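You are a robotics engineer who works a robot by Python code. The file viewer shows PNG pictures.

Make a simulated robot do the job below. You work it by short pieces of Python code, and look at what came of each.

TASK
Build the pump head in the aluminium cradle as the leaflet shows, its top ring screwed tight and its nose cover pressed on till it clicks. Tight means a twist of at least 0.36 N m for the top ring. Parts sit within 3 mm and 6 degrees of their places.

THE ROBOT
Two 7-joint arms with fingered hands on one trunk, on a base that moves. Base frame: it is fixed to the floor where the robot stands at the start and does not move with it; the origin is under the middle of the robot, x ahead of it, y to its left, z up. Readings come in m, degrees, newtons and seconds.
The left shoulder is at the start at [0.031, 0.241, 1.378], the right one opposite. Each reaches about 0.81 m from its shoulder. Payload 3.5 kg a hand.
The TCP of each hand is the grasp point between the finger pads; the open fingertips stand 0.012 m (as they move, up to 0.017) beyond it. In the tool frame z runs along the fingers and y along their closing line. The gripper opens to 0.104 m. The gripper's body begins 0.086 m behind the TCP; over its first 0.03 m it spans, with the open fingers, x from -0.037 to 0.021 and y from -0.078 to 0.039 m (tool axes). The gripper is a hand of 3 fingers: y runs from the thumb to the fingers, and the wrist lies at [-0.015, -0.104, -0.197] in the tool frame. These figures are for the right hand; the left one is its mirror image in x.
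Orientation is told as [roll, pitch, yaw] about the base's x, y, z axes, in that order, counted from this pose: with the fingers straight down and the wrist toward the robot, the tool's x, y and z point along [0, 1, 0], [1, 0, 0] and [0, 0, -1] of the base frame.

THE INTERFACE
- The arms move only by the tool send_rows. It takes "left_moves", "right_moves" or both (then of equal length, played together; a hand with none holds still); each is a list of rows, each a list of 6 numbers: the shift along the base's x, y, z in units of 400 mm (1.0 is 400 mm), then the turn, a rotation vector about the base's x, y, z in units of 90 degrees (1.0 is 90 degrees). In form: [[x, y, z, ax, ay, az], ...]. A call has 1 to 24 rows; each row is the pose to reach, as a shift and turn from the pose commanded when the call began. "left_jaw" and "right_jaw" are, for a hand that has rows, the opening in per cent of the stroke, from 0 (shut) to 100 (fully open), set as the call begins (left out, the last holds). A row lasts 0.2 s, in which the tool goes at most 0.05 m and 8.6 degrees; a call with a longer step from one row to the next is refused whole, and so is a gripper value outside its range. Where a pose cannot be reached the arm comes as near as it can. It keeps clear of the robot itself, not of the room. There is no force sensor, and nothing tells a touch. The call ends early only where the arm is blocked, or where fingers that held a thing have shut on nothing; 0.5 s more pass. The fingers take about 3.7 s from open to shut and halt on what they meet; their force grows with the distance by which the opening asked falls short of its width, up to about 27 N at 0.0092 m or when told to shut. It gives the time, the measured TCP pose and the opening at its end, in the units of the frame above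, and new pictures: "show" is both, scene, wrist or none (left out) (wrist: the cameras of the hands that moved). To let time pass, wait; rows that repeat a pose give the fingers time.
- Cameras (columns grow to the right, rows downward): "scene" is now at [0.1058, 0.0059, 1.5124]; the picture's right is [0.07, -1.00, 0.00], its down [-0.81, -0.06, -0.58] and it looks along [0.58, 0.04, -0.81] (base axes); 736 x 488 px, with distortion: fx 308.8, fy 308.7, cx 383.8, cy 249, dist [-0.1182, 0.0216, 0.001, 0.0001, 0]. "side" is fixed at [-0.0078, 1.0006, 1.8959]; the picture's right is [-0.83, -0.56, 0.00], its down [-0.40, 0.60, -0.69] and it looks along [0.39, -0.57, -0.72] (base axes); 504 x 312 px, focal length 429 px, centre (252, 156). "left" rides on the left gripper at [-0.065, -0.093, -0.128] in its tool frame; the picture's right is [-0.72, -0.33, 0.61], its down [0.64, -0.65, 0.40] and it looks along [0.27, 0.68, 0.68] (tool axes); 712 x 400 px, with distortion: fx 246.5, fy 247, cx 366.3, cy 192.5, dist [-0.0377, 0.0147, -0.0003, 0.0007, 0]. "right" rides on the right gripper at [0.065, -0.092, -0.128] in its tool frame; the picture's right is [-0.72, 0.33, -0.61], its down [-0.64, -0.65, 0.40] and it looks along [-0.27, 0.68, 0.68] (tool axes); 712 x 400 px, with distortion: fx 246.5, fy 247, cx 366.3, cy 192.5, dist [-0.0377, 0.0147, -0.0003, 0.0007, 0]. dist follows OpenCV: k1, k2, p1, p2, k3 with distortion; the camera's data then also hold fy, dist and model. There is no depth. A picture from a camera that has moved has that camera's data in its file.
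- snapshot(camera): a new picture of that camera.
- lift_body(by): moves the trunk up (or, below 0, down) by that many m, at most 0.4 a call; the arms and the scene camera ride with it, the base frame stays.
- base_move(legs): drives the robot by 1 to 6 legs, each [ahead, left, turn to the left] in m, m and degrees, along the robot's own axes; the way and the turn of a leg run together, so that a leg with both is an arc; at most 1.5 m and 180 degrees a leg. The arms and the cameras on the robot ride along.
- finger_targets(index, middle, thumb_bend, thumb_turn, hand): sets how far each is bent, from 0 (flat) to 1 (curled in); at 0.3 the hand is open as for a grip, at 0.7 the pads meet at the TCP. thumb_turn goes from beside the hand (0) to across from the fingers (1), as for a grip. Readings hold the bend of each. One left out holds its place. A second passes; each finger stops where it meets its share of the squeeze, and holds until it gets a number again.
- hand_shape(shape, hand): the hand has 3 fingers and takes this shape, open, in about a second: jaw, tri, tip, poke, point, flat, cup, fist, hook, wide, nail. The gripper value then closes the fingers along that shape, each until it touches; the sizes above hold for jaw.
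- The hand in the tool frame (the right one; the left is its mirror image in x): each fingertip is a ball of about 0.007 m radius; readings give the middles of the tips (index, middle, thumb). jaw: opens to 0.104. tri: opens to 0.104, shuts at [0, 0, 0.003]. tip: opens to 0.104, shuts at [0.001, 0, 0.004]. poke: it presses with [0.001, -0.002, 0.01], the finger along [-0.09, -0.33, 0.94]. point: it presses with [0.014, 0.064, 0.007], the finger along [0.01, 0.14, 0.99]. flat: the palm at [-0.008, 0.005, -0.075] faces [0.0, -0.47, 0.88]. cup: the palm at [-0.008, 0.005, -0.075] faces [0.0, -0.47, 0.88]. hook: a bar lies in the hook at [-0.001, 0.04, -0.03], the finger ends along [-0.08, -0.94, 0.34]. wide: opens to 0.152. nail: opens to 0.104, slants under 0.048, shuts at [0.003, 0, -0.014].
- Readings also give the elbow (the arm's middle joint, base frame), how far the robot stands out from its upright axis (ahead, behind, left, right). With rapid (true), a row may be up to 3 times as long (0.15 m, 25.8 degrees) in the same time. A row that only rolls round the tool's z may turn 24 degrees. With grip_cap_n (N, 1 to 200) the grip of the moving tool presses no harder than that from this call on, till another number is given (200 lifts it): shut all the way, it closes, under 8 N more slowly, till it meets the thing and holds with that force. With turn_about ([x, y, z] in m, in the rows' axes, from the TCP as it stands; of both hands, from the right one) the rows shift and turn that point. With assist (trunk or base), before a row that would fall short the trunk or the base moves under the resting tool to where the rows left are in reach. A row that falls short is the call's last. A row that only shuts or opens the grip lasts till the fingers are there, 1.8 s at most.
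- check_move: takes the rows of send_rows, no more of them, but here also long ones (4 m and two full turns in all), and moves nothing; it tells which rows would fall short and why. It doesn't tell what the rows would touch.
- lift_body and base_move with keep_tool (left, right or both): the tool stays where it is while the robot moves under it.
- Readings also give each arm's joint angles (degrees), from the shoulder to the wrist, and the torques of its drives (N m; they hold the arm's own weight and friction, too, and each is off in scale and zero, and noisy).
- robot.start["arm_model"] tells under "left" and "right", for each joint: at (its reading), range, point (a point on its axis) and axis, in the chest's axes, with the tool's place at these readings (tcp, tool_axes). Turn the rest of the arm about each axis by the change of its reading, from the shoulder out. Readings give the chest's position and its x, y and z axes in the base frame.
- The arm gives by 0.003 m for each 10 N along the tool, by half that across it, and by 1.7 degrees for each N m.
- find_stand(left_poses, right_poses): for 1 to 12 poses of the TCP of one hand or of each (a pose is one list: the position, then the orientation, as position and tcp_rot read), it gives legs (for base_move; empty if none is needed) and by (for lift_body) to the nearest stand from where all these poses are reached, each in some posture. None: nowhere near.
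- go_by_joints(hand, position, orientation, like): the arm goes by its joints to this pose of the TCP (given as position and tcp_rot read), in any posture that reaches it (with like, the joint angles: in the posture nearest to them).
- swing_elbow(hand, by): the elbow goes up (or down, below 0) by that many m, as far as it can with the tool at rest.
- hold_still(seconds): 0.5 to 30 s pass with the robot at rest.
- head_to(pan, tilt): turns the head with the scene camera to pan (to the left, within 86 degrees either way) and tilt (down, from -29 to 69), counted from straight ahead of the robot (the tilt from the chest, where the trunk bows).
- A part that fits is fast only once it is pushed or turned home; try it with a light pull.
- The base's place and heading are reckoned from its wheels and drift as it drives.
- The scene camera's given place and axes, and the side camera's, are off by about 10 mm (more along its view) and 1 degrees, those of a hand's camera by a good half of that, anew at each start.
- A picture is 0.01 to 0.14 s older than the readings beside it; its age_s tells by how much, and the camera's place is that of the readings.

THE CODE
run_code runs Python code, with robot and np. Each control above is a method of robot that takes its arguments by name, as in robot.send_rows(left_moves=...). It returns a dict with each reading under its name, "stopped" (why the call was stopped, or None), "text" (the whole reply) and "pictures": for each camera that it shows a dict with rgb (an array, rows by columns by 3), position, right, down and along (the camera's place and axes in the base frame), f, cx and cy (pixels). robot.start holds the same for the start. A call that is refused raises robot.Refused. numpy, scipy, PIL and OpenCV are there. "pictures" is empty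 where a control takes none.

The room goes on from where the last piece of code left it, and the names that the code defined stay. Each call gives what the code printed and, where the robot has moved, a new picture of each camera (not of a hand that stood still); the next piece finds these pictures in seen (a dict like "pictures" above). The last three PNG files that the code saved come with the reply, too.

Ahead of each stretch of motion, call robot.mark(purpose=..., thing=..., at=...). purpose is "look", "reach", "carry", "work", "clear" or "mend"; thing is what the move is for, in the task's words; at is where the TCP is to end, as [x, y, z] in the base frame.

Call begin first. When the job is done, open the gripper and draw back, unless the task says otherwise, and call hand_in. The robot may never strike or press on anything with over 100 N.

Request:
begin()

```text
The code runs in /workdir/runs/start0.
time_s: 0.0
left_position: [0.3591, 0.1966, 1.0843]
left_tcp_rot: [0.0, 0.0, 0.0]
left_grip_width: 0.104
left_shape: jaw
left_bend: [0.3, 0.3, 0.3, 0.97]
left_fingertips: [[-0.0062, 0.0579, 0.0034], [0.0105, 0.0592, 0.0041], [-0.001, -0.0597, 0.0019]]
left_joint angles: [5.6, 13.6, -14.1, 141.6, 3.4, -106.2, 20.2]
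left_joint torques: [6.02, 1.24, 1.54, 2.95, -0.08, 0.62, 0.06]
left_elbow: [0.0784, 0.3031, 1.085]
right_position: [0.3903, -0.1246, 1.1131]
right_tcp_rot: [0.0, 0.0, 0.0]
right_grip_width: 0.1036
right_shape: jaw
right_bend: [0.3, 0.3, 0.3, 0.97]
right_fingertips: [[0.006, 0.0582, 0.0031], [-0.0106, 0.0588, 0.0036], [0.0003, -0.0591, 0.0011]]
right_joint angles: [16.6, -0.5, -23.7, 133.5, -9.9, -113.0, 18.1]
right_joint torques: [5.17, -2.89, 0.52, 3.91, -0.2, 0.69, 0.07]
right_elbow: [0.133, -0.2252, 1.0926]
trunk travel left (down, up): [-0.473, 0.282]
robot x, y, heading: [0.0005, -0.0022, -0.1]
stands out: [0.466, 0.24, 0.365, 0.299]
chest position: [0.0113, 0.0007, 1.3781]
chest axes: [[0.9995, 0.0, -0.0309], [0.0, 1.0, 0.0], [0.0309, 0.0, 0.9995]]
head pan, tilt: [4.2, 54.3]
at 0 s; pictures: scene, right, left, side
```

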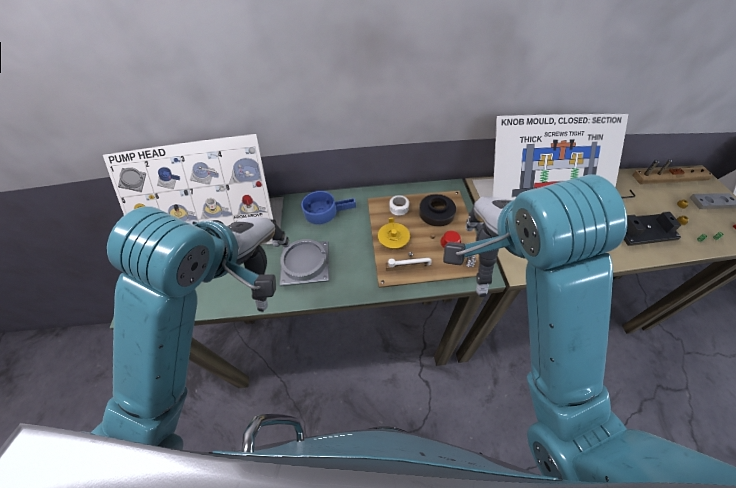

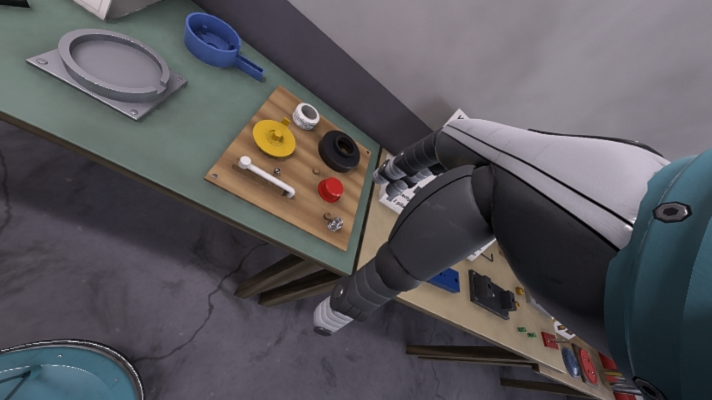

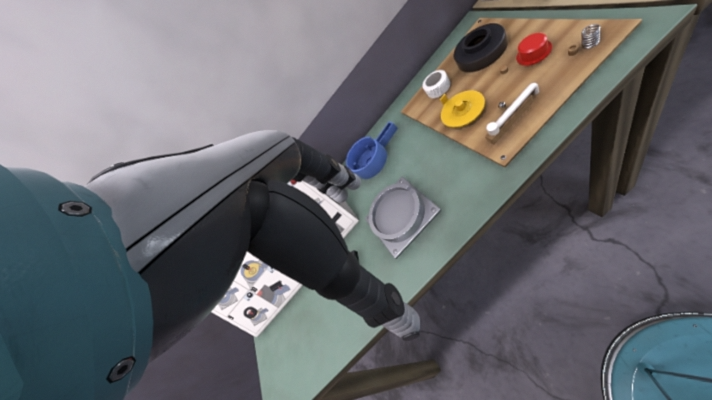

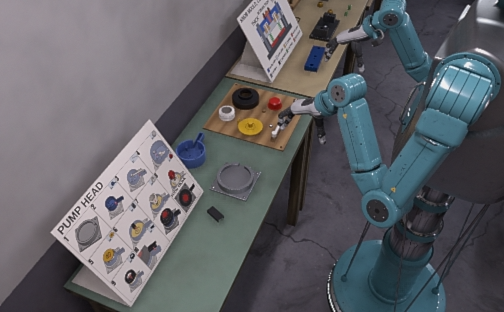

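```python
from PIL import Image
import cv2
P=robot.start['pictures']
for k,v in P.items():
    print(k,{a:(b if a!='rgb' else b.shape) for a,b in v.items()})
def crop(p,box,s,name):
    im=Image.fromarray(p['rgb'] if isinstance(p,dict) else p).crop(box)
    im=im.resize((int(im.width*s),int(im.height*s)),Image.LANCZOS); im.save(name)
crop(P['scene'],(95,125,295,245),6,'a.png')
crop(P['side'],(40,110,220,312),5,'b.png')
crop(P['scene'],(270,170,510,300),5,'c.png')
print(robot.start.keys())
print(robot.start['arm_model'])
```

```text
scene {'position': array([0.1058, 0.0059, 1.5124]), 'right': array([ 0.0731, -0.9973,  0.    ]), 'down': array([-0.8096, -0.0594, -0.5839]), 'along': array([ 0.5823,  0.0427, -0.8118]), 'f': 308.8, 'cx': 383.8, 'cy': 249.0, 'fy': 308.7, 'dist': array([-1.182e-01,  2.160e-02,  1.000e-03,  1.000e-04,  0.000e+00]), 'model': 'radial', 'age_s': 0.041, 'rgb': (488, 736, 3)}
right {'position': array([ 0.2987, -0.0581,  1.2422]), 'right': array([ 0.3287, -0.7175,  0.6142]), 'down': array([-0.6509, -0.6433, -0.4032]), 'along': array([ 0.6844, -0.2672, -0.6784]), 'f': 246.5, 'cx': 366.3, 'cy': 192.5, 'fy': 247.0, 'dist': array([-0.0377,  0.0147, -0.0003,  0.0007,  0.    ]), 'model': 'radial', 'age_s': 0.038, 'rgb': (400, 712, 3)}
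left {'position': array([0.2669, 0.1308, 1.2131]), 'right': array([-0.326 , -0.7204, -0.6122]), 'down': array([-0.6534,  0.6397, -0.4047]), 'along': array([ 0.6831,  0.2681, -0.6794]), 'f': 246.5, 'cx': 366.3, 'cy': 192.5, 'fy': 247.0, 'dist': array([-0.0377,  0.0147, -0.0003,  0.0007,  0.    ]), 'model': 'radial', 'age_s': 0.048, 'rgb': (400, 712, 3)}
side {'position': array([-0.0078,  1.0006,  1.8959]), 'right': array([-0.829 , -0.5592,  0.    ]), 'down': array([-0.4038,  0.5987, -0.6917]), 'along': array([ 0.3868, -0.5735, -0.7222]), 'f': 428.6, 'cx': 252.0, 'cy': 156.0, 'age_s': 0.046, 'rgb': (312, 504, 3)}
dict_keys(['stopped', 'text', 'time_s', 'left_position', 'left_tcp_rot', 'left_grip_width', 'left_shape', 'left_bend', 'left_fingertips', 'left_joint angles', 'left_joint torques', 'left_elbow', 'right_position', 'right_tcp_rot', 'right_grip_width', 'right_shape', 'right_bend', 'right_fingertips', 'right_joint angles', 'right_joint torques', 'right_elbow', 'trunk travel left (down, up)', 'robot x, y, heading', 'stands out', 'chest position', 'chest axes', 'head pan, tilt', 'pictures', 'arm_model'])
{'left': {'at': [5.61, 13.59, -14.11, 141.64, 3.43, -106.2, 20.18], 'range': [[-66.0, 170.0], [-23.0, 147.0], [-147.0, 147.0], [2.0, 144.0], [-164.0, 164.0], [-115.0, 115.0], [-172.0, 172.0]], 'point': [[0.02, 0.1735, 0.0], [0.02, 0.2405, 0.0], [0.0286, 0.2618, -0.0875], [0.0765, 0.3046, -0.2907], [0.1471, 0.2739, -0.2374], [0.2471, 0.2112, -0.0894], [0.2815, 0.2112, -0.1322]], 'axis': [[0.0, -1.0, 0.0], [0.9952, 0.0, 0.0978], [-0.095, -0.2349, 0.9674], [-0.2203, -0.9427, -0.2505], [-0.528, 0.3312, -0.782], [-0.269, -0.9386, -0.216], [-0.6262, 0.0, 0.7796]], 'slides': [False, False, False, False, False, False, False], 'tcp': [0.3576, 0.1961, -0.2833], 'tool_axes': [[0.0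, 1.0, -0.0001], [0.9995, 0.0, 0.031], [0.031, -0.0001, -0.9995]]}, 'right': {'at': [16.65, -0.46, -23.71, 133.52, -9.87, -112.96, 18.1], 'range': [[-66.0, 170.0], [-23.0, 147.0], [-147.0, 147.0], [2.0, 144.0], [-164.0, 164.0], [-115.0, 115.0], [-172.0, 172.0]], 'point': [[0.02, -0.1735, 0.0], [0.02, -0.2405, 0.0], [0.0459, -0.2398, -0.0867], [0.1316, -0.2265, -0.2813], [0.1939, -0.1929, -0.2201], [0.2769, -0.1388, -0.0588], [0.3113, -0.1388, -0.1017]], 'axis': [[0.0, -1.0, 0.0], [-0.9581, 0.0, -0.2865], [0.2865, 0.0081, -0.9581], [0.3874, -0.9155, 0.1081], [0.4382, 0.2861, 0.8521], [0.2426, -0.9505, 0.1943], [0.626, 0.0003, -0.7798]], 'slides': [False, False, False, False, False, False, False], 'tcp': [0.3873, -0.1236, -0.2527], 'tool_axes': [[-0.0004, 1.0, 0.0001], [0.9995, 0.0004, 0.0306], [0.0306, 0.0001, -0.9995]]}}
at 0 s; pictures: a.png, b.png, c.png
```

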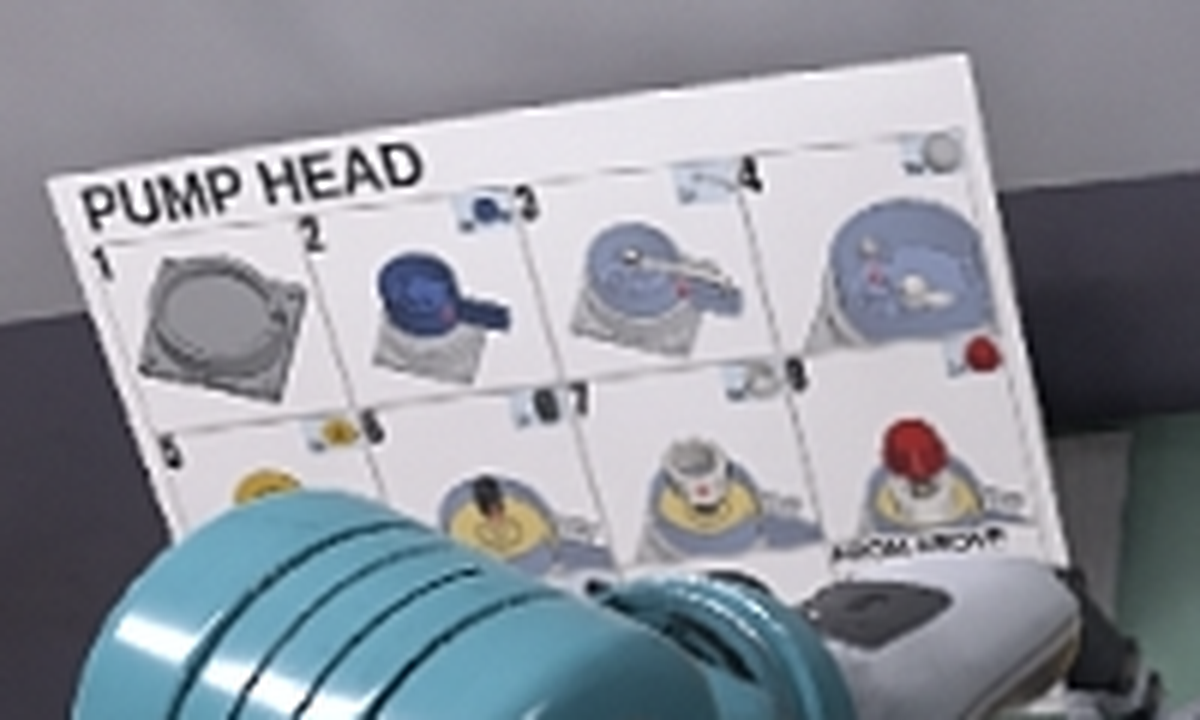

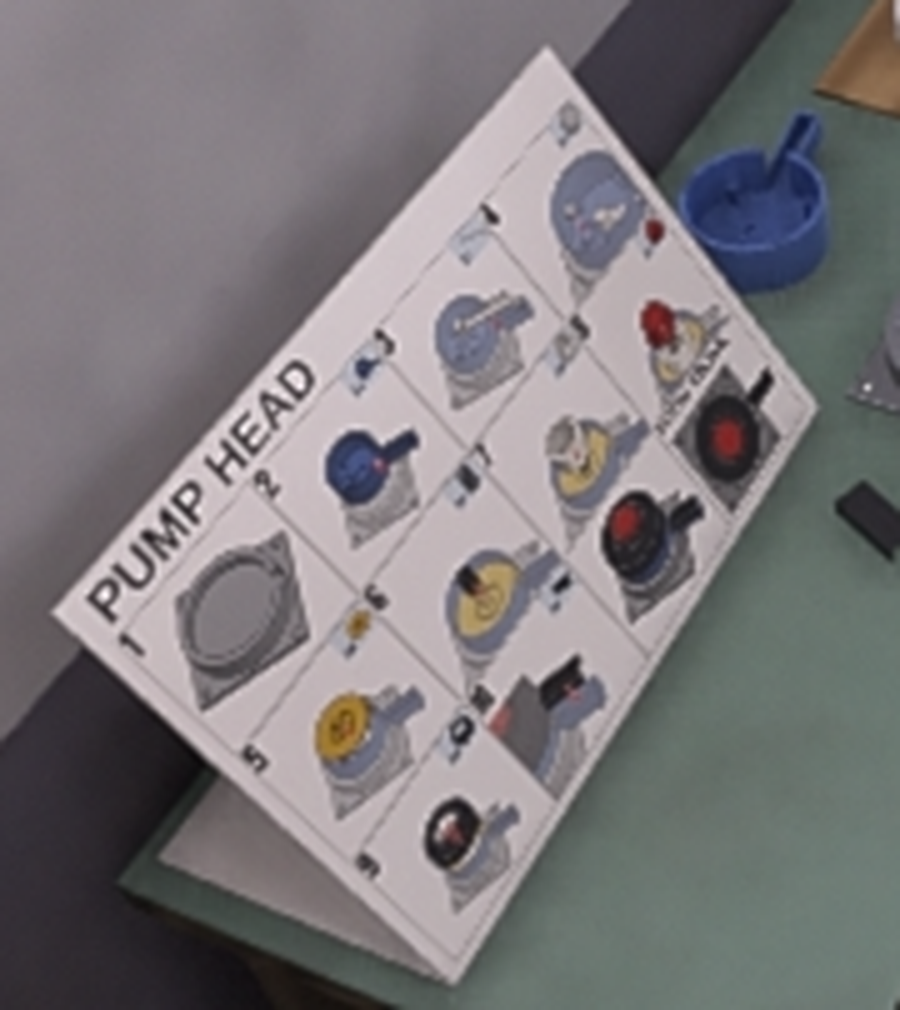

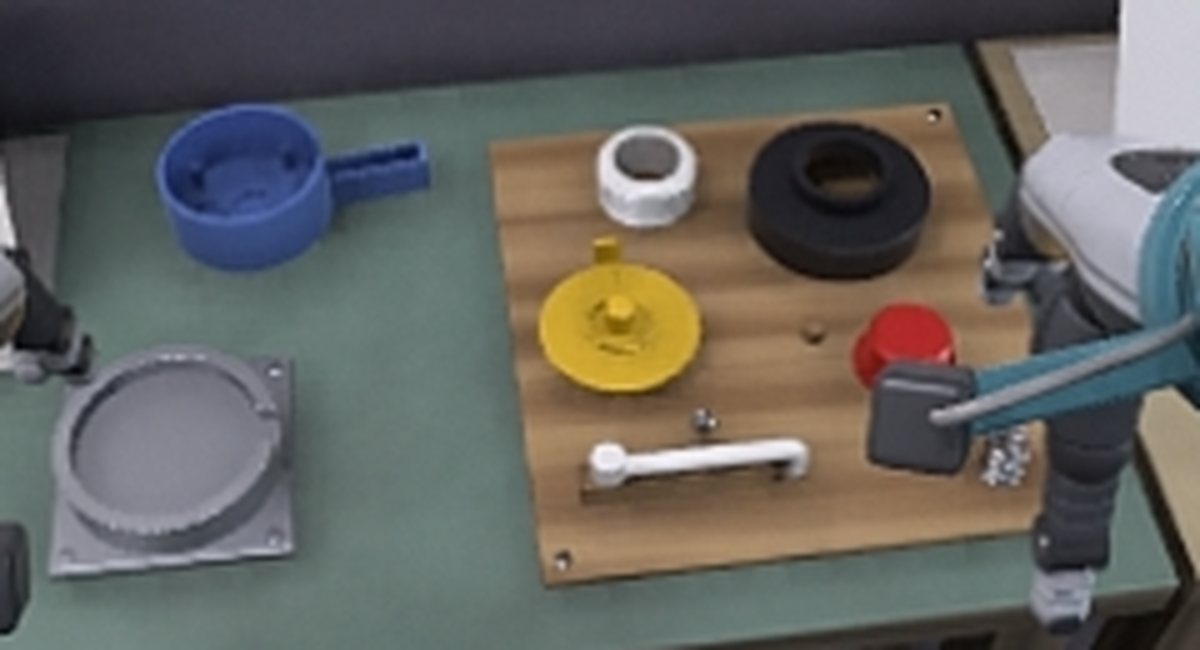

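```python
def K(p): return np.array([[p['f'],0,p['cx']],[0,p.get('fy',p['f']),p['cy']],[0,0,1.]])
def D(p): return np.array(p.get('dist',np.zeros(5)),float)
def Rc(p): return np.array([p['right'],p['down'],p['along']]).T
def ray(p,uv):
    x=cv2.undistortPointsIter(np.array([[uv]],float),K(p),D(p),None,None,(3,100,1e-9))[0,0]
    d=Rc(p)@np.array([x[0],x[1],1]); return np.array(p['position']),d/np.linalg.norm(d)
def onz(p,uv,z):
    o,d=ray(p,uv); return o+d*(z-o[2])/d[2]
def proj(p,X):
    X=np.atleast_2d(np.array(X,float)); c=(X-p['position'])@Rc(p)
    return cv2.projectPoints(c,np.zeros(3),np.zeros(3),K(p),D(p))[0][:,0]
def tri(obs):
    A=np.zeros((3,3));b=np.zeros(3)
    rs=[ray(p,uv) for p,uv in obs]
    for o,d in rs:
        M=np.eye(3)-np.outer(d,d);A+=M;b+=M@o
    X=np.linalg.solve(A,b)
    return X,[round(float(np.linalg.norm(np.cross(X-o,d))),4) for o,d in rs]
np.set_printoptions(precision=4,suppress=True,linewidth=160)
crop(P['right'],(170,0,400,260),4.5,'a.png')
crop(P['left'],(390,0,660,180),5,'b.png')
crop(P['left'],(200,110,450,345),4.5,'c.png')
```

```text
at 0 s; pictures: a.png, b.png, c.png
```

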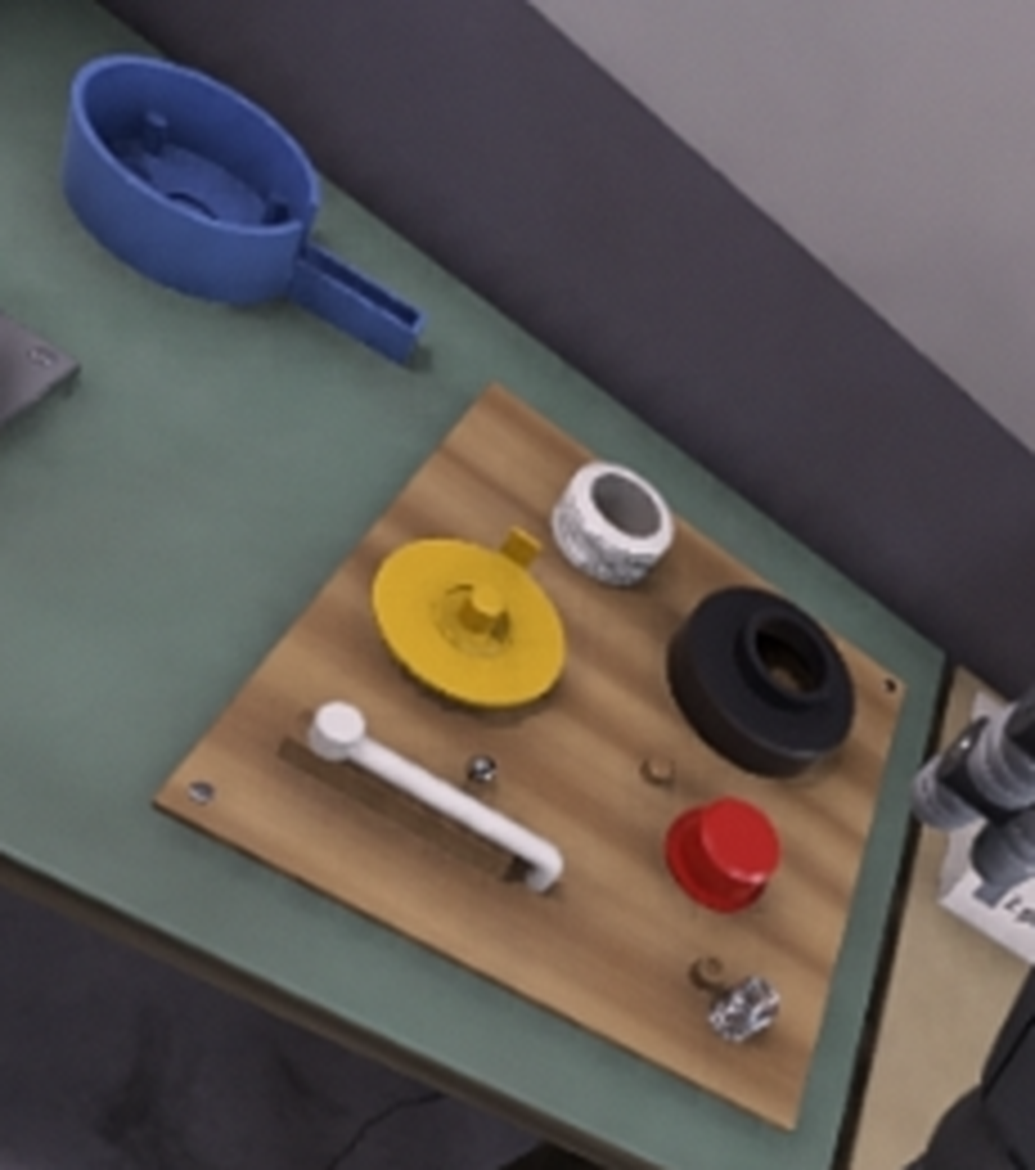

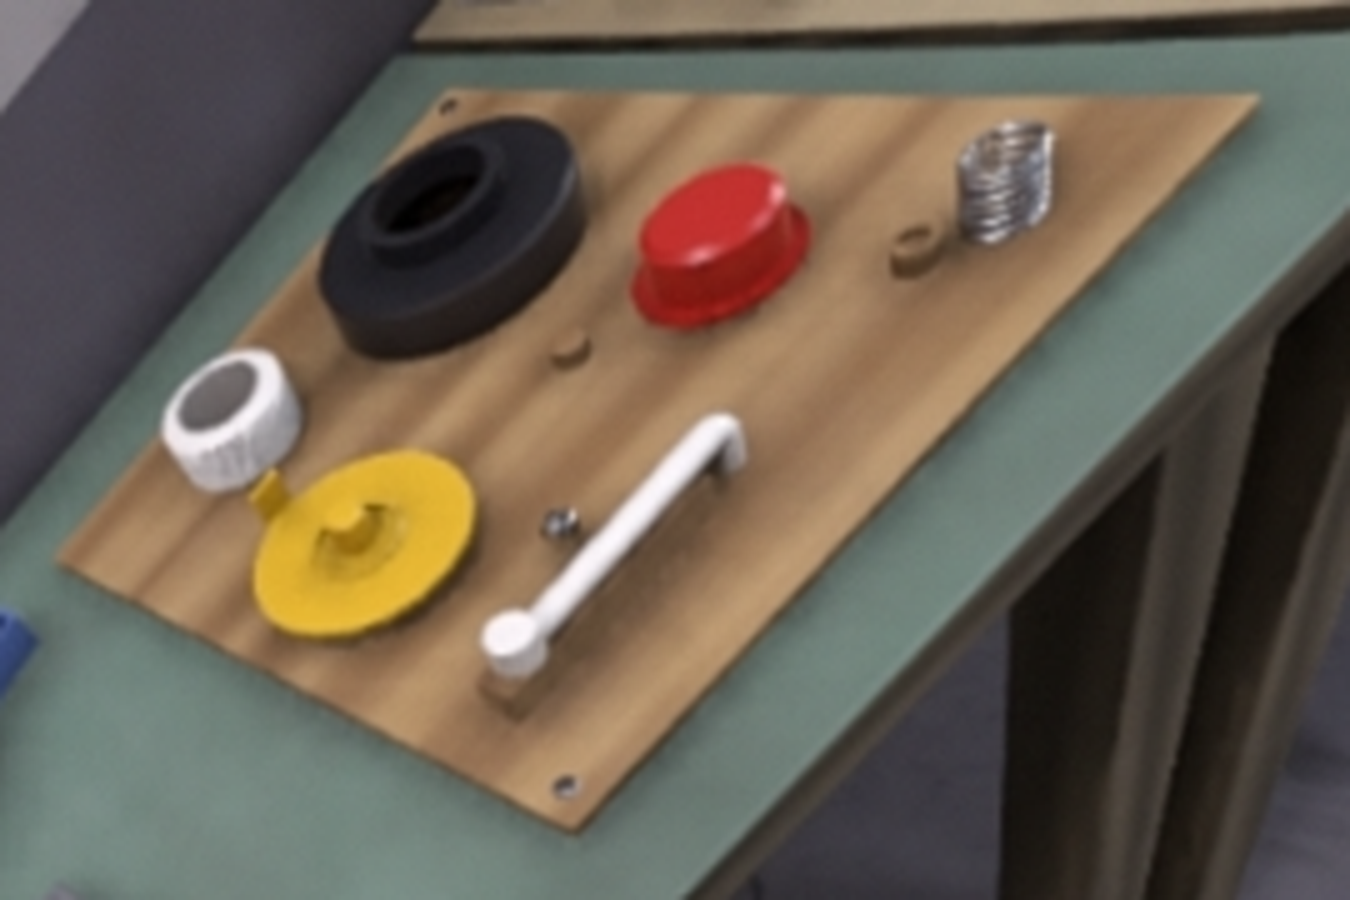

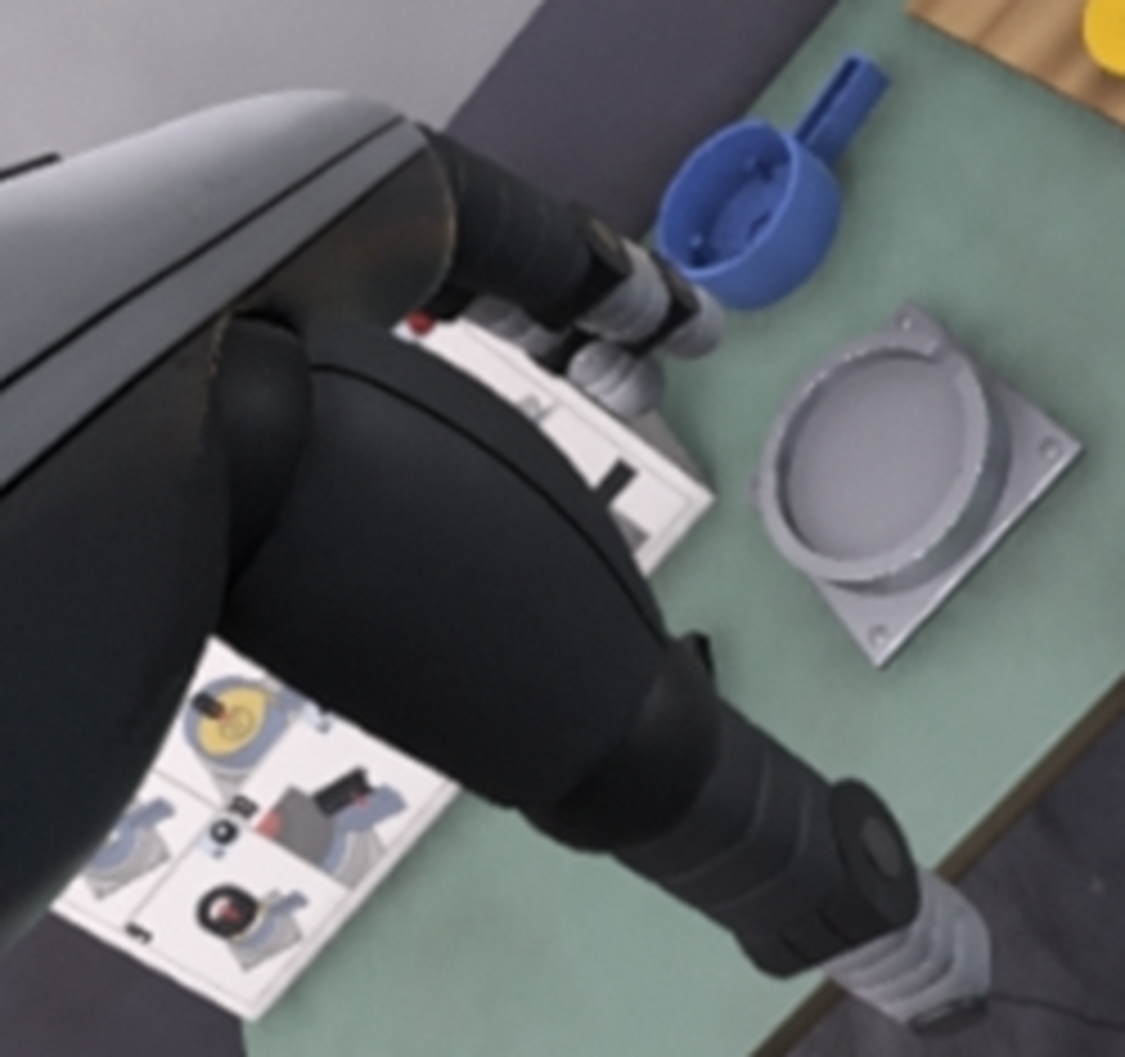

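```python
S,R_,L_,SD=P['scene'],P['right'],P['left'],P['side']
def cp(box,s,uv): return (box[0]+uv[0]/s-0.5,box[1]+uv[1]/s-0.5)
sc=lambda u,v:cp((270,170),5,(u,v)); rr=lambda u,v:cp((170,0),4.5,(u,v)); ll=lambda u,v:cp((390,0),5,(u,v)); l2=lambda u,v:cp((200,110),4.5,(u,v))
F={'board FL':[(S,sc(490,145)),(R_,rr(497,383)),(L_,ll(57,562))],
'board NL':[(S,sc(545,585)),(R_,rr(155,802)),(L_,ll(578,830))],
'screw NL':[(S,sc(561,561)),(R_,rr(201,792)),(L_,ll(566,787))],
'screw FR':[(S,sc(934,117)),(R_,rr(888,685)),(L_,ll(449,106))],
'board NR':[(R_,rr(795,1128)),(L_,ll(1259,96))],
'ball':[(S,sc(704,420)),(R_,rr(482,769)),(L_,ll(561,524))],
'tubehead':[(S,sc(607,459)),(R_,rr(339,723)),(L_,ll(511,633))],
'yellow pin':[(S,sc(620,305)),(R_,rr(487,600)),(L_,ll(345,516))],
'red top':[(S,sc(912,333)),(R_,rr(739,839)),(L_,ll(713,214))],
'white top':[(S,sc(647,155)),(R_,rr(625,504)),(L_,ll(219,396))],
'black top':[(S,sc(843,163)),(R_,rr(785,655)),(L_,ll(433,186))],
'cradle FR':[(S,sc(291,360)),(R_,rr(80,365)),(L_,l2(908,303))],
'cradle NR':[(S,sc(294,549)),(L_,l2(1081,445))],
'cradle NL':[(S,sc(52,573)),(L_,l2(877,665))],
}
for k,v in F.items(): print(k,*tri(v), tri(v[-2:])[0])
```

```text
board FL [0.8019 0.1049 0.8157] [0.0046, 0.0041, 0.0011] [0.8095 0.1038 0.8114]
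board NL [0.4991 0.0453 0.8078] [0.0077, 0.0049, 0.003] [0.5022 0.0438 0.8095]
screw NL [0.5122 0.0376 0.8112] [0.0079, 0.0046, 0.0034] [0.516  0.036  0.8118]
screw FR [ 0.8429 -0.1717  0.8206] [0.0028, 0.0027, 0.0008] [ 0.8415 -0.1698  0.8225]
board NR [ 0.5636 -0.2485  0.8055] [0.0027, 0.0027] [ 0.5636 -0.2485  0.8055]
ball [ 0.5958 -0.0317  0.8227] [0.0042, 0.0035, 0.0007] [ 0.5997 -0.0325  0.821 ]
tubehead [0.5518 0.0175 0.8471] [0.0058, 0.0042, 0.0017] [0.5563 0.0162 0.8454]
yellow pin [0.6517 0.0167 0.8467] [0.0033, 0.0032, 0.0004] [0.6562 0.0154 0.8439]
red top [ 0.6469 -0.1424  0.8419] [0.0025, 0.0033, 0.001] [ 0.6461 -0.1408  0.8439]
white top [0.7601 0.0072 0.8525] [0.0016, 0.0015, 0.0015] [0.7614 0.0063 0.8515]
black top [ 0.7507 -0.1052  0.8618] [0.0021, 0.0018, 0.0018] [ 0.7449 -0.1031  0.8652]
cradle FR [0.633  0.2011 0.8091] [0.0082, 0.0046, 0.0037] [0.6375 0.1992 0.8087]
cradle NR [0.4641 0.1644 0.8836] [0.004, 0.004] [0.4641 0.1644 0.8836]
cradle NL [0.1839 0.069  1.3637] [0.0006, 0.0006] [0.1839 0.069  1.3637]
at 0 s; pictures: none, as the robot has not moved
```

```python
def ortho(p,z,xr,yr,res=0.001,name=None,grid=0.05):
    xs=np.arange(xr[1],xr[0],-res); ys=np.arange(yr[1],yr[0],-res)
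    X,Y=np.meshgrid(xs,ys,indexing='ij')
    pts=np.stack([X.ravel(),Y.ravel(),np.full(X.size,z)],1)
    uv=fproj(p,pts).reshape(X.shape+(2,)).astype(np.float32)
    im=cv2.remap(p['rgb'],uv[...,0],uv[...,1],cv2.INTER_CUBIC)
    if grid:
        ov=im.copy()
        for x in np.arange(np.ceil(xr[0]/grid)*grid,xr[1],grid):
            r=int(round((xr[1]-x)/res)); cv2.line(ov,(0,r),(im.shape[1],r),(255,255,0),1); cv2.putText(im,'%.3f'%x,(2,r-2),0,0.4,(255,255,0),1);cv2.putText(ov,'%.3f'%x,(2,r-2),0,0.4,(255,255,0),1)
        for y in np.arange(np.ceil(yr[0]/grid)*grid,yr[1],grid):
            c=int(round((yr[1]-y)/res)); cv2.line(ov,(c,0),(c,im.shape[0]),(255,255,0),1); cv2.putText(im,'%.3f'%y,(c+2,12),0,0.4,(255,255,0),1);cv2.putText(ov,'%.3f'%y,(c+2,12),0,0.4,(255,255,0),1)
        im=cv2.addWeighted(ov,0.3,im,0.7,0)
    if name: Image.fromarray(im).save(name)
    return im
def fproj(p,X):
    c=(np.atleast_2d(X)-p['position'])@Rc(p)
    zz=np.where(c[:,2]>1e-3,c[:,2],1e-3)
    x=c[:,0]/zz;y=c[:,1]/zz; k1,k2,p1,p2,k3=D(p); r2=x*x+y*y
    f=1+k1*r2+k2*r2*r2+k3*r2**3
    xd=x*f+2*p1*x*y+p2*(r2+2*x*x); yd=y*f+p1*(r2+2*y*y)+2*p2*x*y
    return np.stack([p['f']*xd+p['cx'],p.get('fy',p['f'])*yd+p['cy']],1)
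ortho(S,0.803,(0.3,1.0),(-0.4,0.9),name='a.png',grid=0.1)
ortho(SD,0.803,(0.3,1.0),(-0.4,0.9),name='b.png',grid=0.1)
crop(SD,(150,0,504,312),3.3,'c.png')
```

```text
at 0 s; pictures: a.png, b.png, c.png
```

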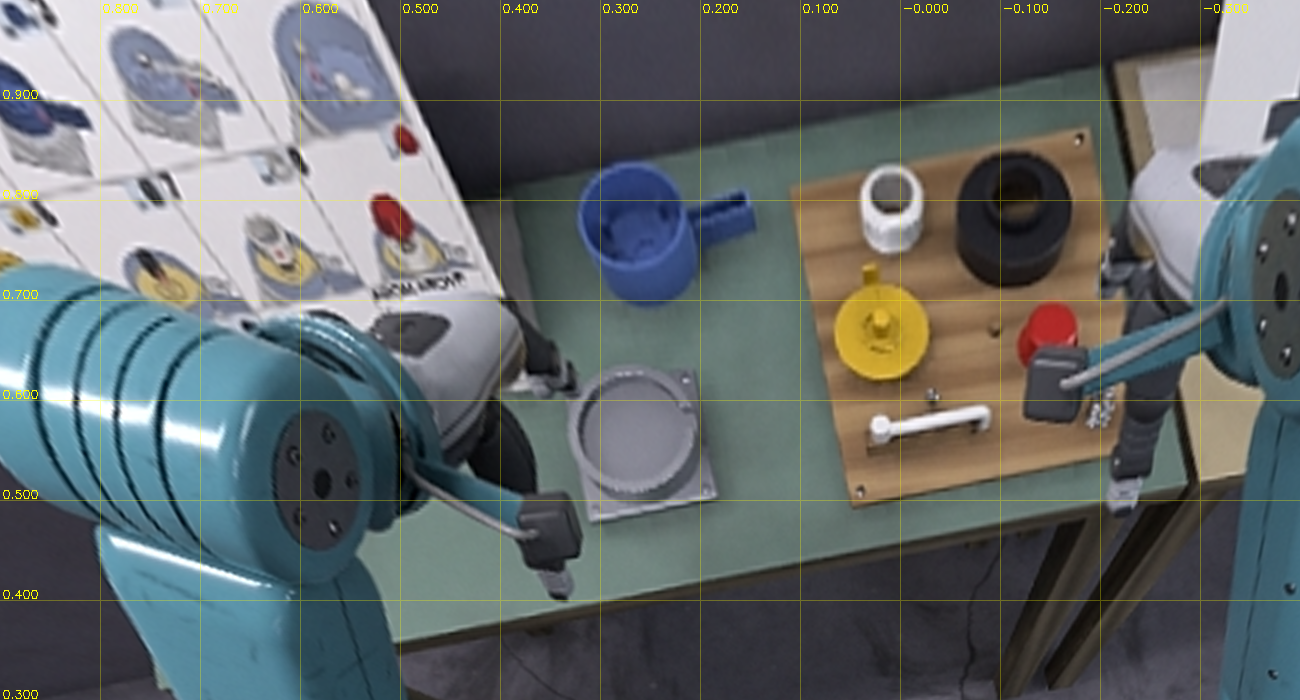

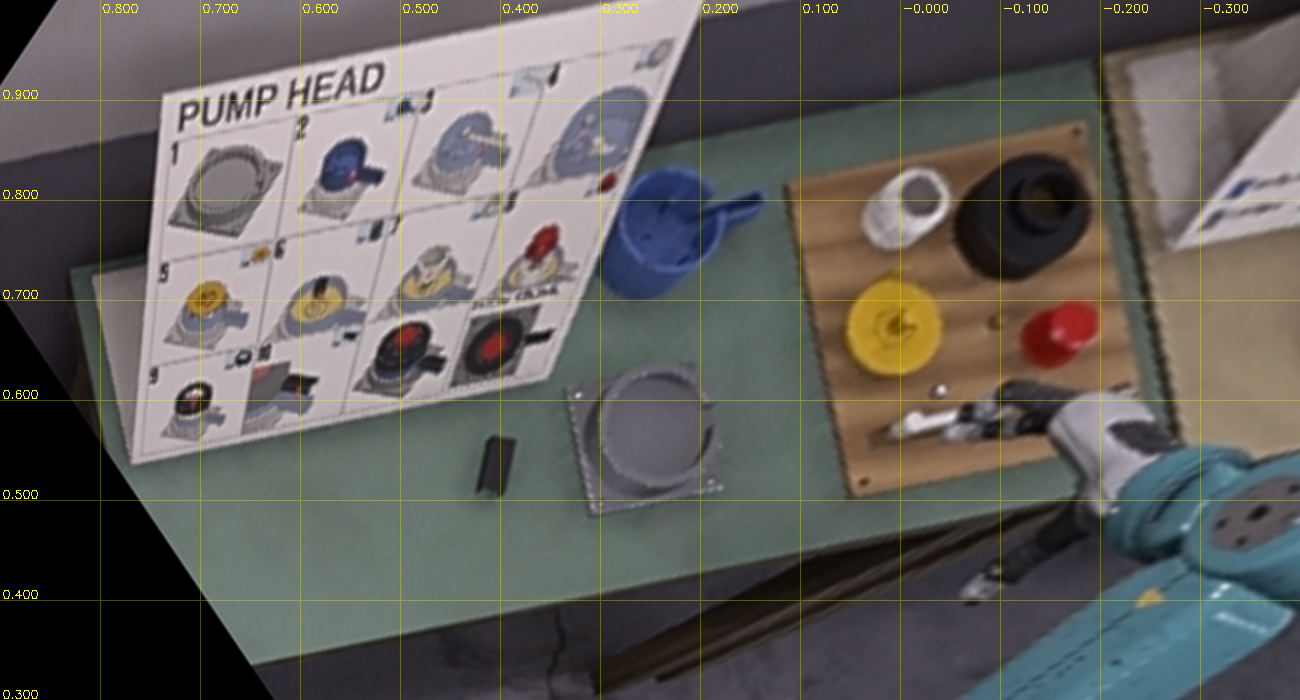

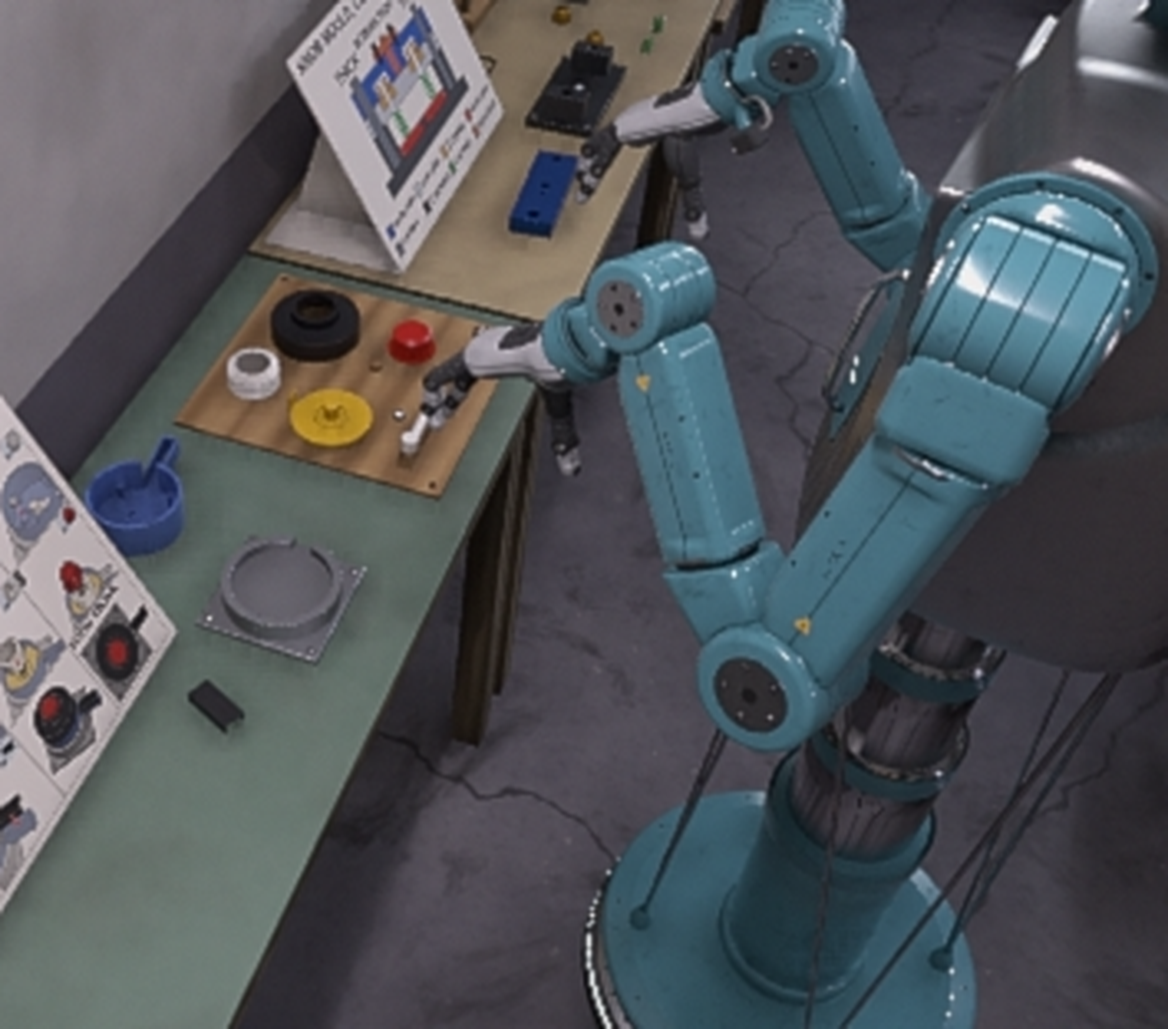

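```python
from scipy.spatial.transform import Rotation as Ro
from scipy.optimize import least_squares
AM=robot.start['arm_model']
R0=np.array([[0,1,0],[1,0,0],[0,0,-1.]]).T
def Rt(rpy): return Ro.from_euler('xyz',rpy,degrees=True).as_matrix()@R0
def rpy_of(R): return Ro.from_matrix(R@R0.T).as_euler('xyz',degrees=True)
def fk(h,q,full=False):
    m=AM[h]; R=np.eye(3); t=np.zeros(3); pts=[]
    for i in range(7):
        a=np.array(m['axis'][i]);a=a/np.linalg.norm(a);p=np.array(m['point'][i])
        pts.append(R@p+t)
        Ri=cv2.Rodrigues(a*np.radians(q[i]-m['at'][i]))[0]
        t=R@(p-Ri@p)+t; R=R@Ri
    out=(R@np.array(m['tcp'])+t, R@np.array(m['tool_axes']).T)
    return out+(np.array(pts),) if full else out
def ik(h,pos,R,cpos,cR,q0=None):
    m=AM[h]; rg=np.array(m['range']); 
    pl=cR.T@(np.array(pos)-cpos); Rl=cR.T@R
    q0=np.array([40,20,-20,80,0,-70,10.]) if q0 is None else np.array(q0,float)
    def f(q):
        p,Rq=fk(h,q); return np.r_[(p-pl)*1000,np.degrees(cv2.Rodrigues(Rq@Rl.T)[0].ravel())*3,(q-q0)*0.003]
    s=least_squares(f,np.clip(q0,rg[:,0]+1,rg[:,1]-1),bounds=(rg[:,0],rg[:,1]),max_nfev=60)
    return s.x,np.linalg.norm(s.fun[:6])
for h in ('left','right'):
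    p=np.array(AM[h]['point']); print(np.linalg.norm(p[3]-p[1]),np.linalg.norm(p[5]-p[3]))
r=robot.find_stand(left_poses=[[0.745,0.25,0.84,0,0,0],[0.557,0.255,0.85,0,0,0],[0.535,0.405,0.81,0,0,-90]],right_poses=[[0.557,0.255,0.85,0,0,10],[0.557,0.255,0.95,0,0,10],[0.557,0.255,0.87,0,0,100],[0.76,0.007,0.83,0,0,20],[0.75,-0.105,0.85,0,0,50],[0.57,-0.19,0.83,0,0,10],[0.56,-0.03,0.83,0,0,10]])
print(r)
```

```text
0.3029976072512785 0.27991000339394806
0.3029525540410577 0.2798385784698028
{'stopped': None, 'text': 'legs: [[0.225, 0.15, 0.0]]\nby: -0.1', 'legs': [[0.225, 0.15, 0.0]], 'by': -0.1, 'pictures': {}}
at 0 s; pictures: scene, side
```

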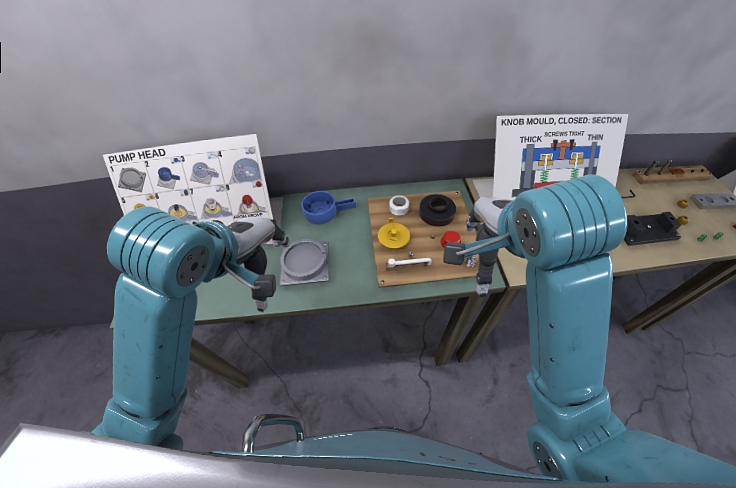

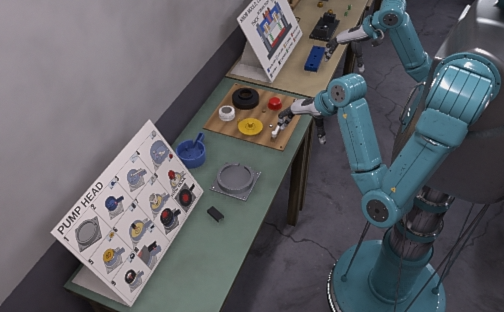

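```python
def chest(x,y,hd,z):
    Rz=Ro.from_euler('z',hd,degrees=True).as_matrix()
    return np.array([x,y,0])+Rz@np.array([0.011,0,z]), Rz@np.array(robot.start['chest axes']).T
import time;t0=time.time()
T={'left':{'body':(0.745,0.25,0.84),'crad':(0.557,0.255,0.85),'cradH':(0.557,0.255,0.95),'cover':(0.535,0.405,0.81)},
'right':{'crad':(0.557,0.255,0.83),'cradH':(0.557,0.255,0.95),'white':(0.76,0.007,0.83),'black':(0.75,-0.105,0.85),'spring':(0.57,-0.19,0.83),'tube':(0.56,-0.03,0.83),'yel':(0.655,0.016,0.83)}}
for st in [(0.17,0.15,10,1.25),(0.2,0.14,10,1.28)]:
    cp_,cR=chest(*st); print(st)
    for h in T:
        for k,p in T[h].items():
            s=''
            for yaw in range(-120,151,15):
                q,e=ik(h,p,Rt([0,0,yaw]),cp_,cR); s+='#' if e<1 else '.'
                if yaw==-15: s+='|'
            print(h,k.ljust(7),s)
print(time.time()-t0)
```

```text
(0.17, 0.15, 10, 1.25)
left body    .....###|####.......
left crad    ########|######.....
left cradH   ########|####.......
left cover   ########|#########..
right crad    ...#####|###########
right cradH   ......##|###########
right white   ..######|#######....
right black   .#######|#######....
right spring  ########|###########
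right tube    .#######|###########
right yel     ########|###########
(0.2, 0.14, 10, 1.28)
left body    ....####|####.......
left crad    ########|#######....
left cradH   ########|#####......
left cover   ########|##########.
right crad    ....####|###########
right cradH   .......#|###########
right white   ..######|#######....
right black   ########|########...
right spring  ########|###########
right tube    .#######|###########
right yel     ########|###########
9.950007438659668
at 0 s; pictures: none, as the robot has not moved
```

```python
LOG=[]
def rec(r,tag,cams=('scene','left','right','side')):
    pics={c:robot.snapshot(camera=c)['pictures'][c] for c in cams}
    e={k:v for k,v in r.items() if k!='pictures'}; e['pictures']=pics; e['tag']=tag; LOG.append(e); return e
LOG.append(dict(robot.start,tag='start'))
robot.mark(purpose='reach',thing='pump head parts on the table',at=[0.51,0.405,1.084])
r=robot.base_move(legs=[[0.202,0.133,10]]); print(r['text']); cur=r
e=rec(r,'based')
```

```text
time_s: 2.3
left_position: [0.5092, 0.4072, 1.0843]
left_tcp_rot: [-0.1, 0.1, 10.3]
left_grip_width: 0.104
left_shape: jaw
left_bend: [0.3, 0.3, 0.3, 0.97]
left_fingertips: [[-0.0062, 0.0579, 0.0034], [0.0105, 0.0592, 0.0041], [-0.001, -0.0597, 0.0019]]
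left_joint angles: [5.6, 13.6, -14.1, 141.6, 3.4, -106.2, 20.2]
left_joint torques: [6.19, 1.36, 1.57, 2.87, -0.14, 0.61, 0.06]
left_elbow: [0.212, 0.4623, 1.0871]
right_position: [0.5964, 0.0973, 1.1139]
right_tcp_rot: [0.0, 0.0, 10.4]
right_grip_width: 0.1039
right_shape: jaw
right_bend: [0.3, 0.3, 0.3, 0.97]
right_fingertips: [[0.006, 0.0582, 0.0031], [-0.0106, 0.0588, 0.0036], [0.0003, -0.0591, 0.0011]]
right_joint angles: [16.6, -0.5, -23.7, 133.5, -9.9, -113.0, 18.1]
right_joint torques: [5.25, -2.29, 0.42, 4.03, -0.17, 0.68, 0.06]
right_elbow: [0.361, -0.0483, 1.0918]
trunk travel left (down, up): [-0.473, 0.282]
robot x, y, heading: [0.1865, 0.1512, 10.3]
stands out: [0.466, 0.24, 0.365, 0.299]
chest position: [0.2006, 0.151, 1.379]
chest axes: [[0.9833, 0.1793, -0.0306], [-0.1794, 0.9838, 0.0003], [0.0301, 0.0052, 0.9995]]
head pan, tilt: [4.2, 54.3]
at 2 s; pictures: scene, right, left, side
```

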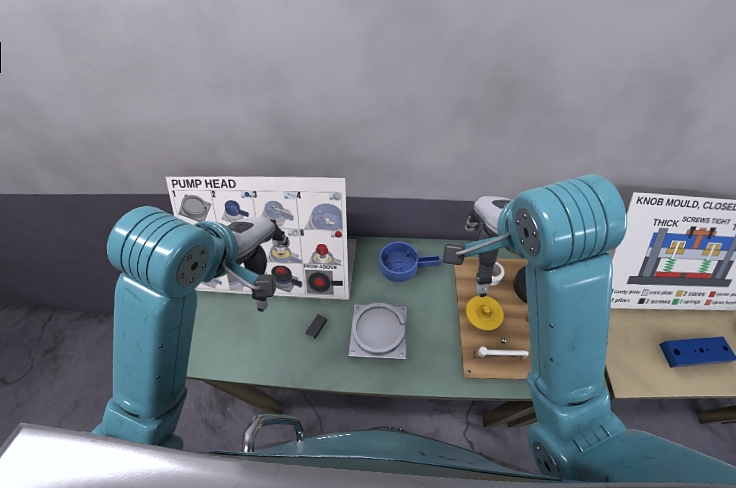

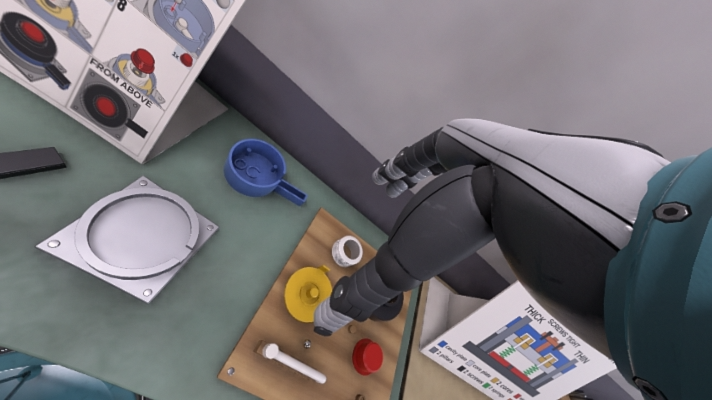

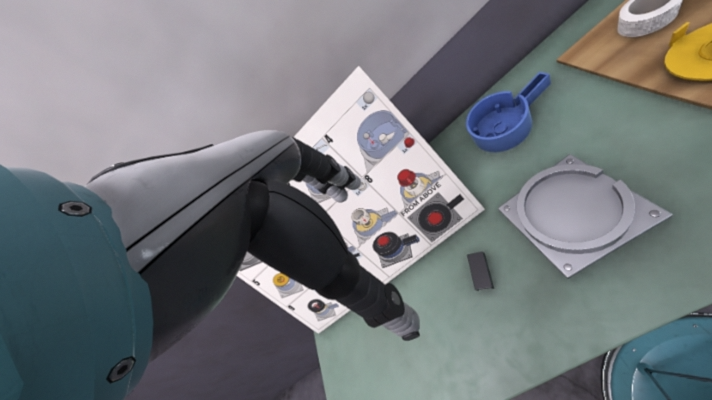

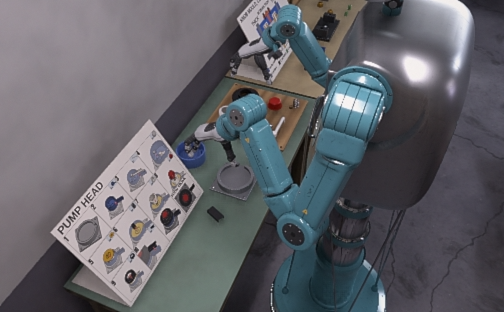

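```python
robot.mark(purpose='reach',thing='pump head parts on the table',at=[0.51,0.407,0.975])
r=robot.lift_body(by=-0.11); print(r['text']); cur=r
e=rec(r,'low')
crop(e['pictures']['right'],(0,0,330,260),4,'a.png')
crop(e['pictures']['left'],(250,0,600,330),3.6,'b.png')
```

```text
time_s: 4.2
left_position: [0.5097, 0.4068, 0.9688]
left_tcp_rot: [-0.2, 0.8, 10.4]
left_grip_width: 0.104
left_shape: jaw
left_bend: [0.3, 0.3, 0.3, 0.97]
left_fingertips: [[-0.0062, 0.0579, 0.0034], [0.0105, 0.0592, 0.0041], [-0.001, -0.0597, 0.0019]]
left_joint angles: [5.3, 11.9, -13.2, 144.0, 1.9, -106.9, 18.3]
left_joint torques: [4.94, 1.39, 1.17, 2.8, -0.11, 0.71, 0.06]
left_elbow: [0.2175, 0.4574, 0.9726]
right_position: [0.5959, 0.0988, 1.0044]
right_tcp_rot: [0.0, 0.0, 10.4]
right_grip_width: 0.1039
right_shape: jaw
right_bend: [0.3, 0.3, 0.3, 0.97]
right_fingertips: [[0.006, 0.0582, 0.0031], [-0.0106, 0.0588, 0.0036], [0.0003, -0.0591, 0.0011]]
right_joint angles: [15.2, -5.5, -22.4, 137.3, -15.7, -113.4, 11.8]
right_joint torques: [4.43, -2.73, -0.27, 3.38, -0.02, 0.79, 0.12]
right_elbow: [0.3553, -0.026, 0.9783]
trunk travel left (down, up): [-0.363, 0.392]
robot x, y, heading: [0.1866, 0.1514, 10.3]
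stands out: [0.466, 0.24, 0.356, 0.298]
chest position: [0.2195, 0.1549, 1.268]
chest axes: [[0.9804, 0.1788, -0.0826], [-0.1794, 0.9838, 0.0], [0.0812, 0.0148, 0.9966]]
head pan, tilt: [4.2, 54.3]
at 4 s; pictures: scene, right, left, side, a.png, b.png
```

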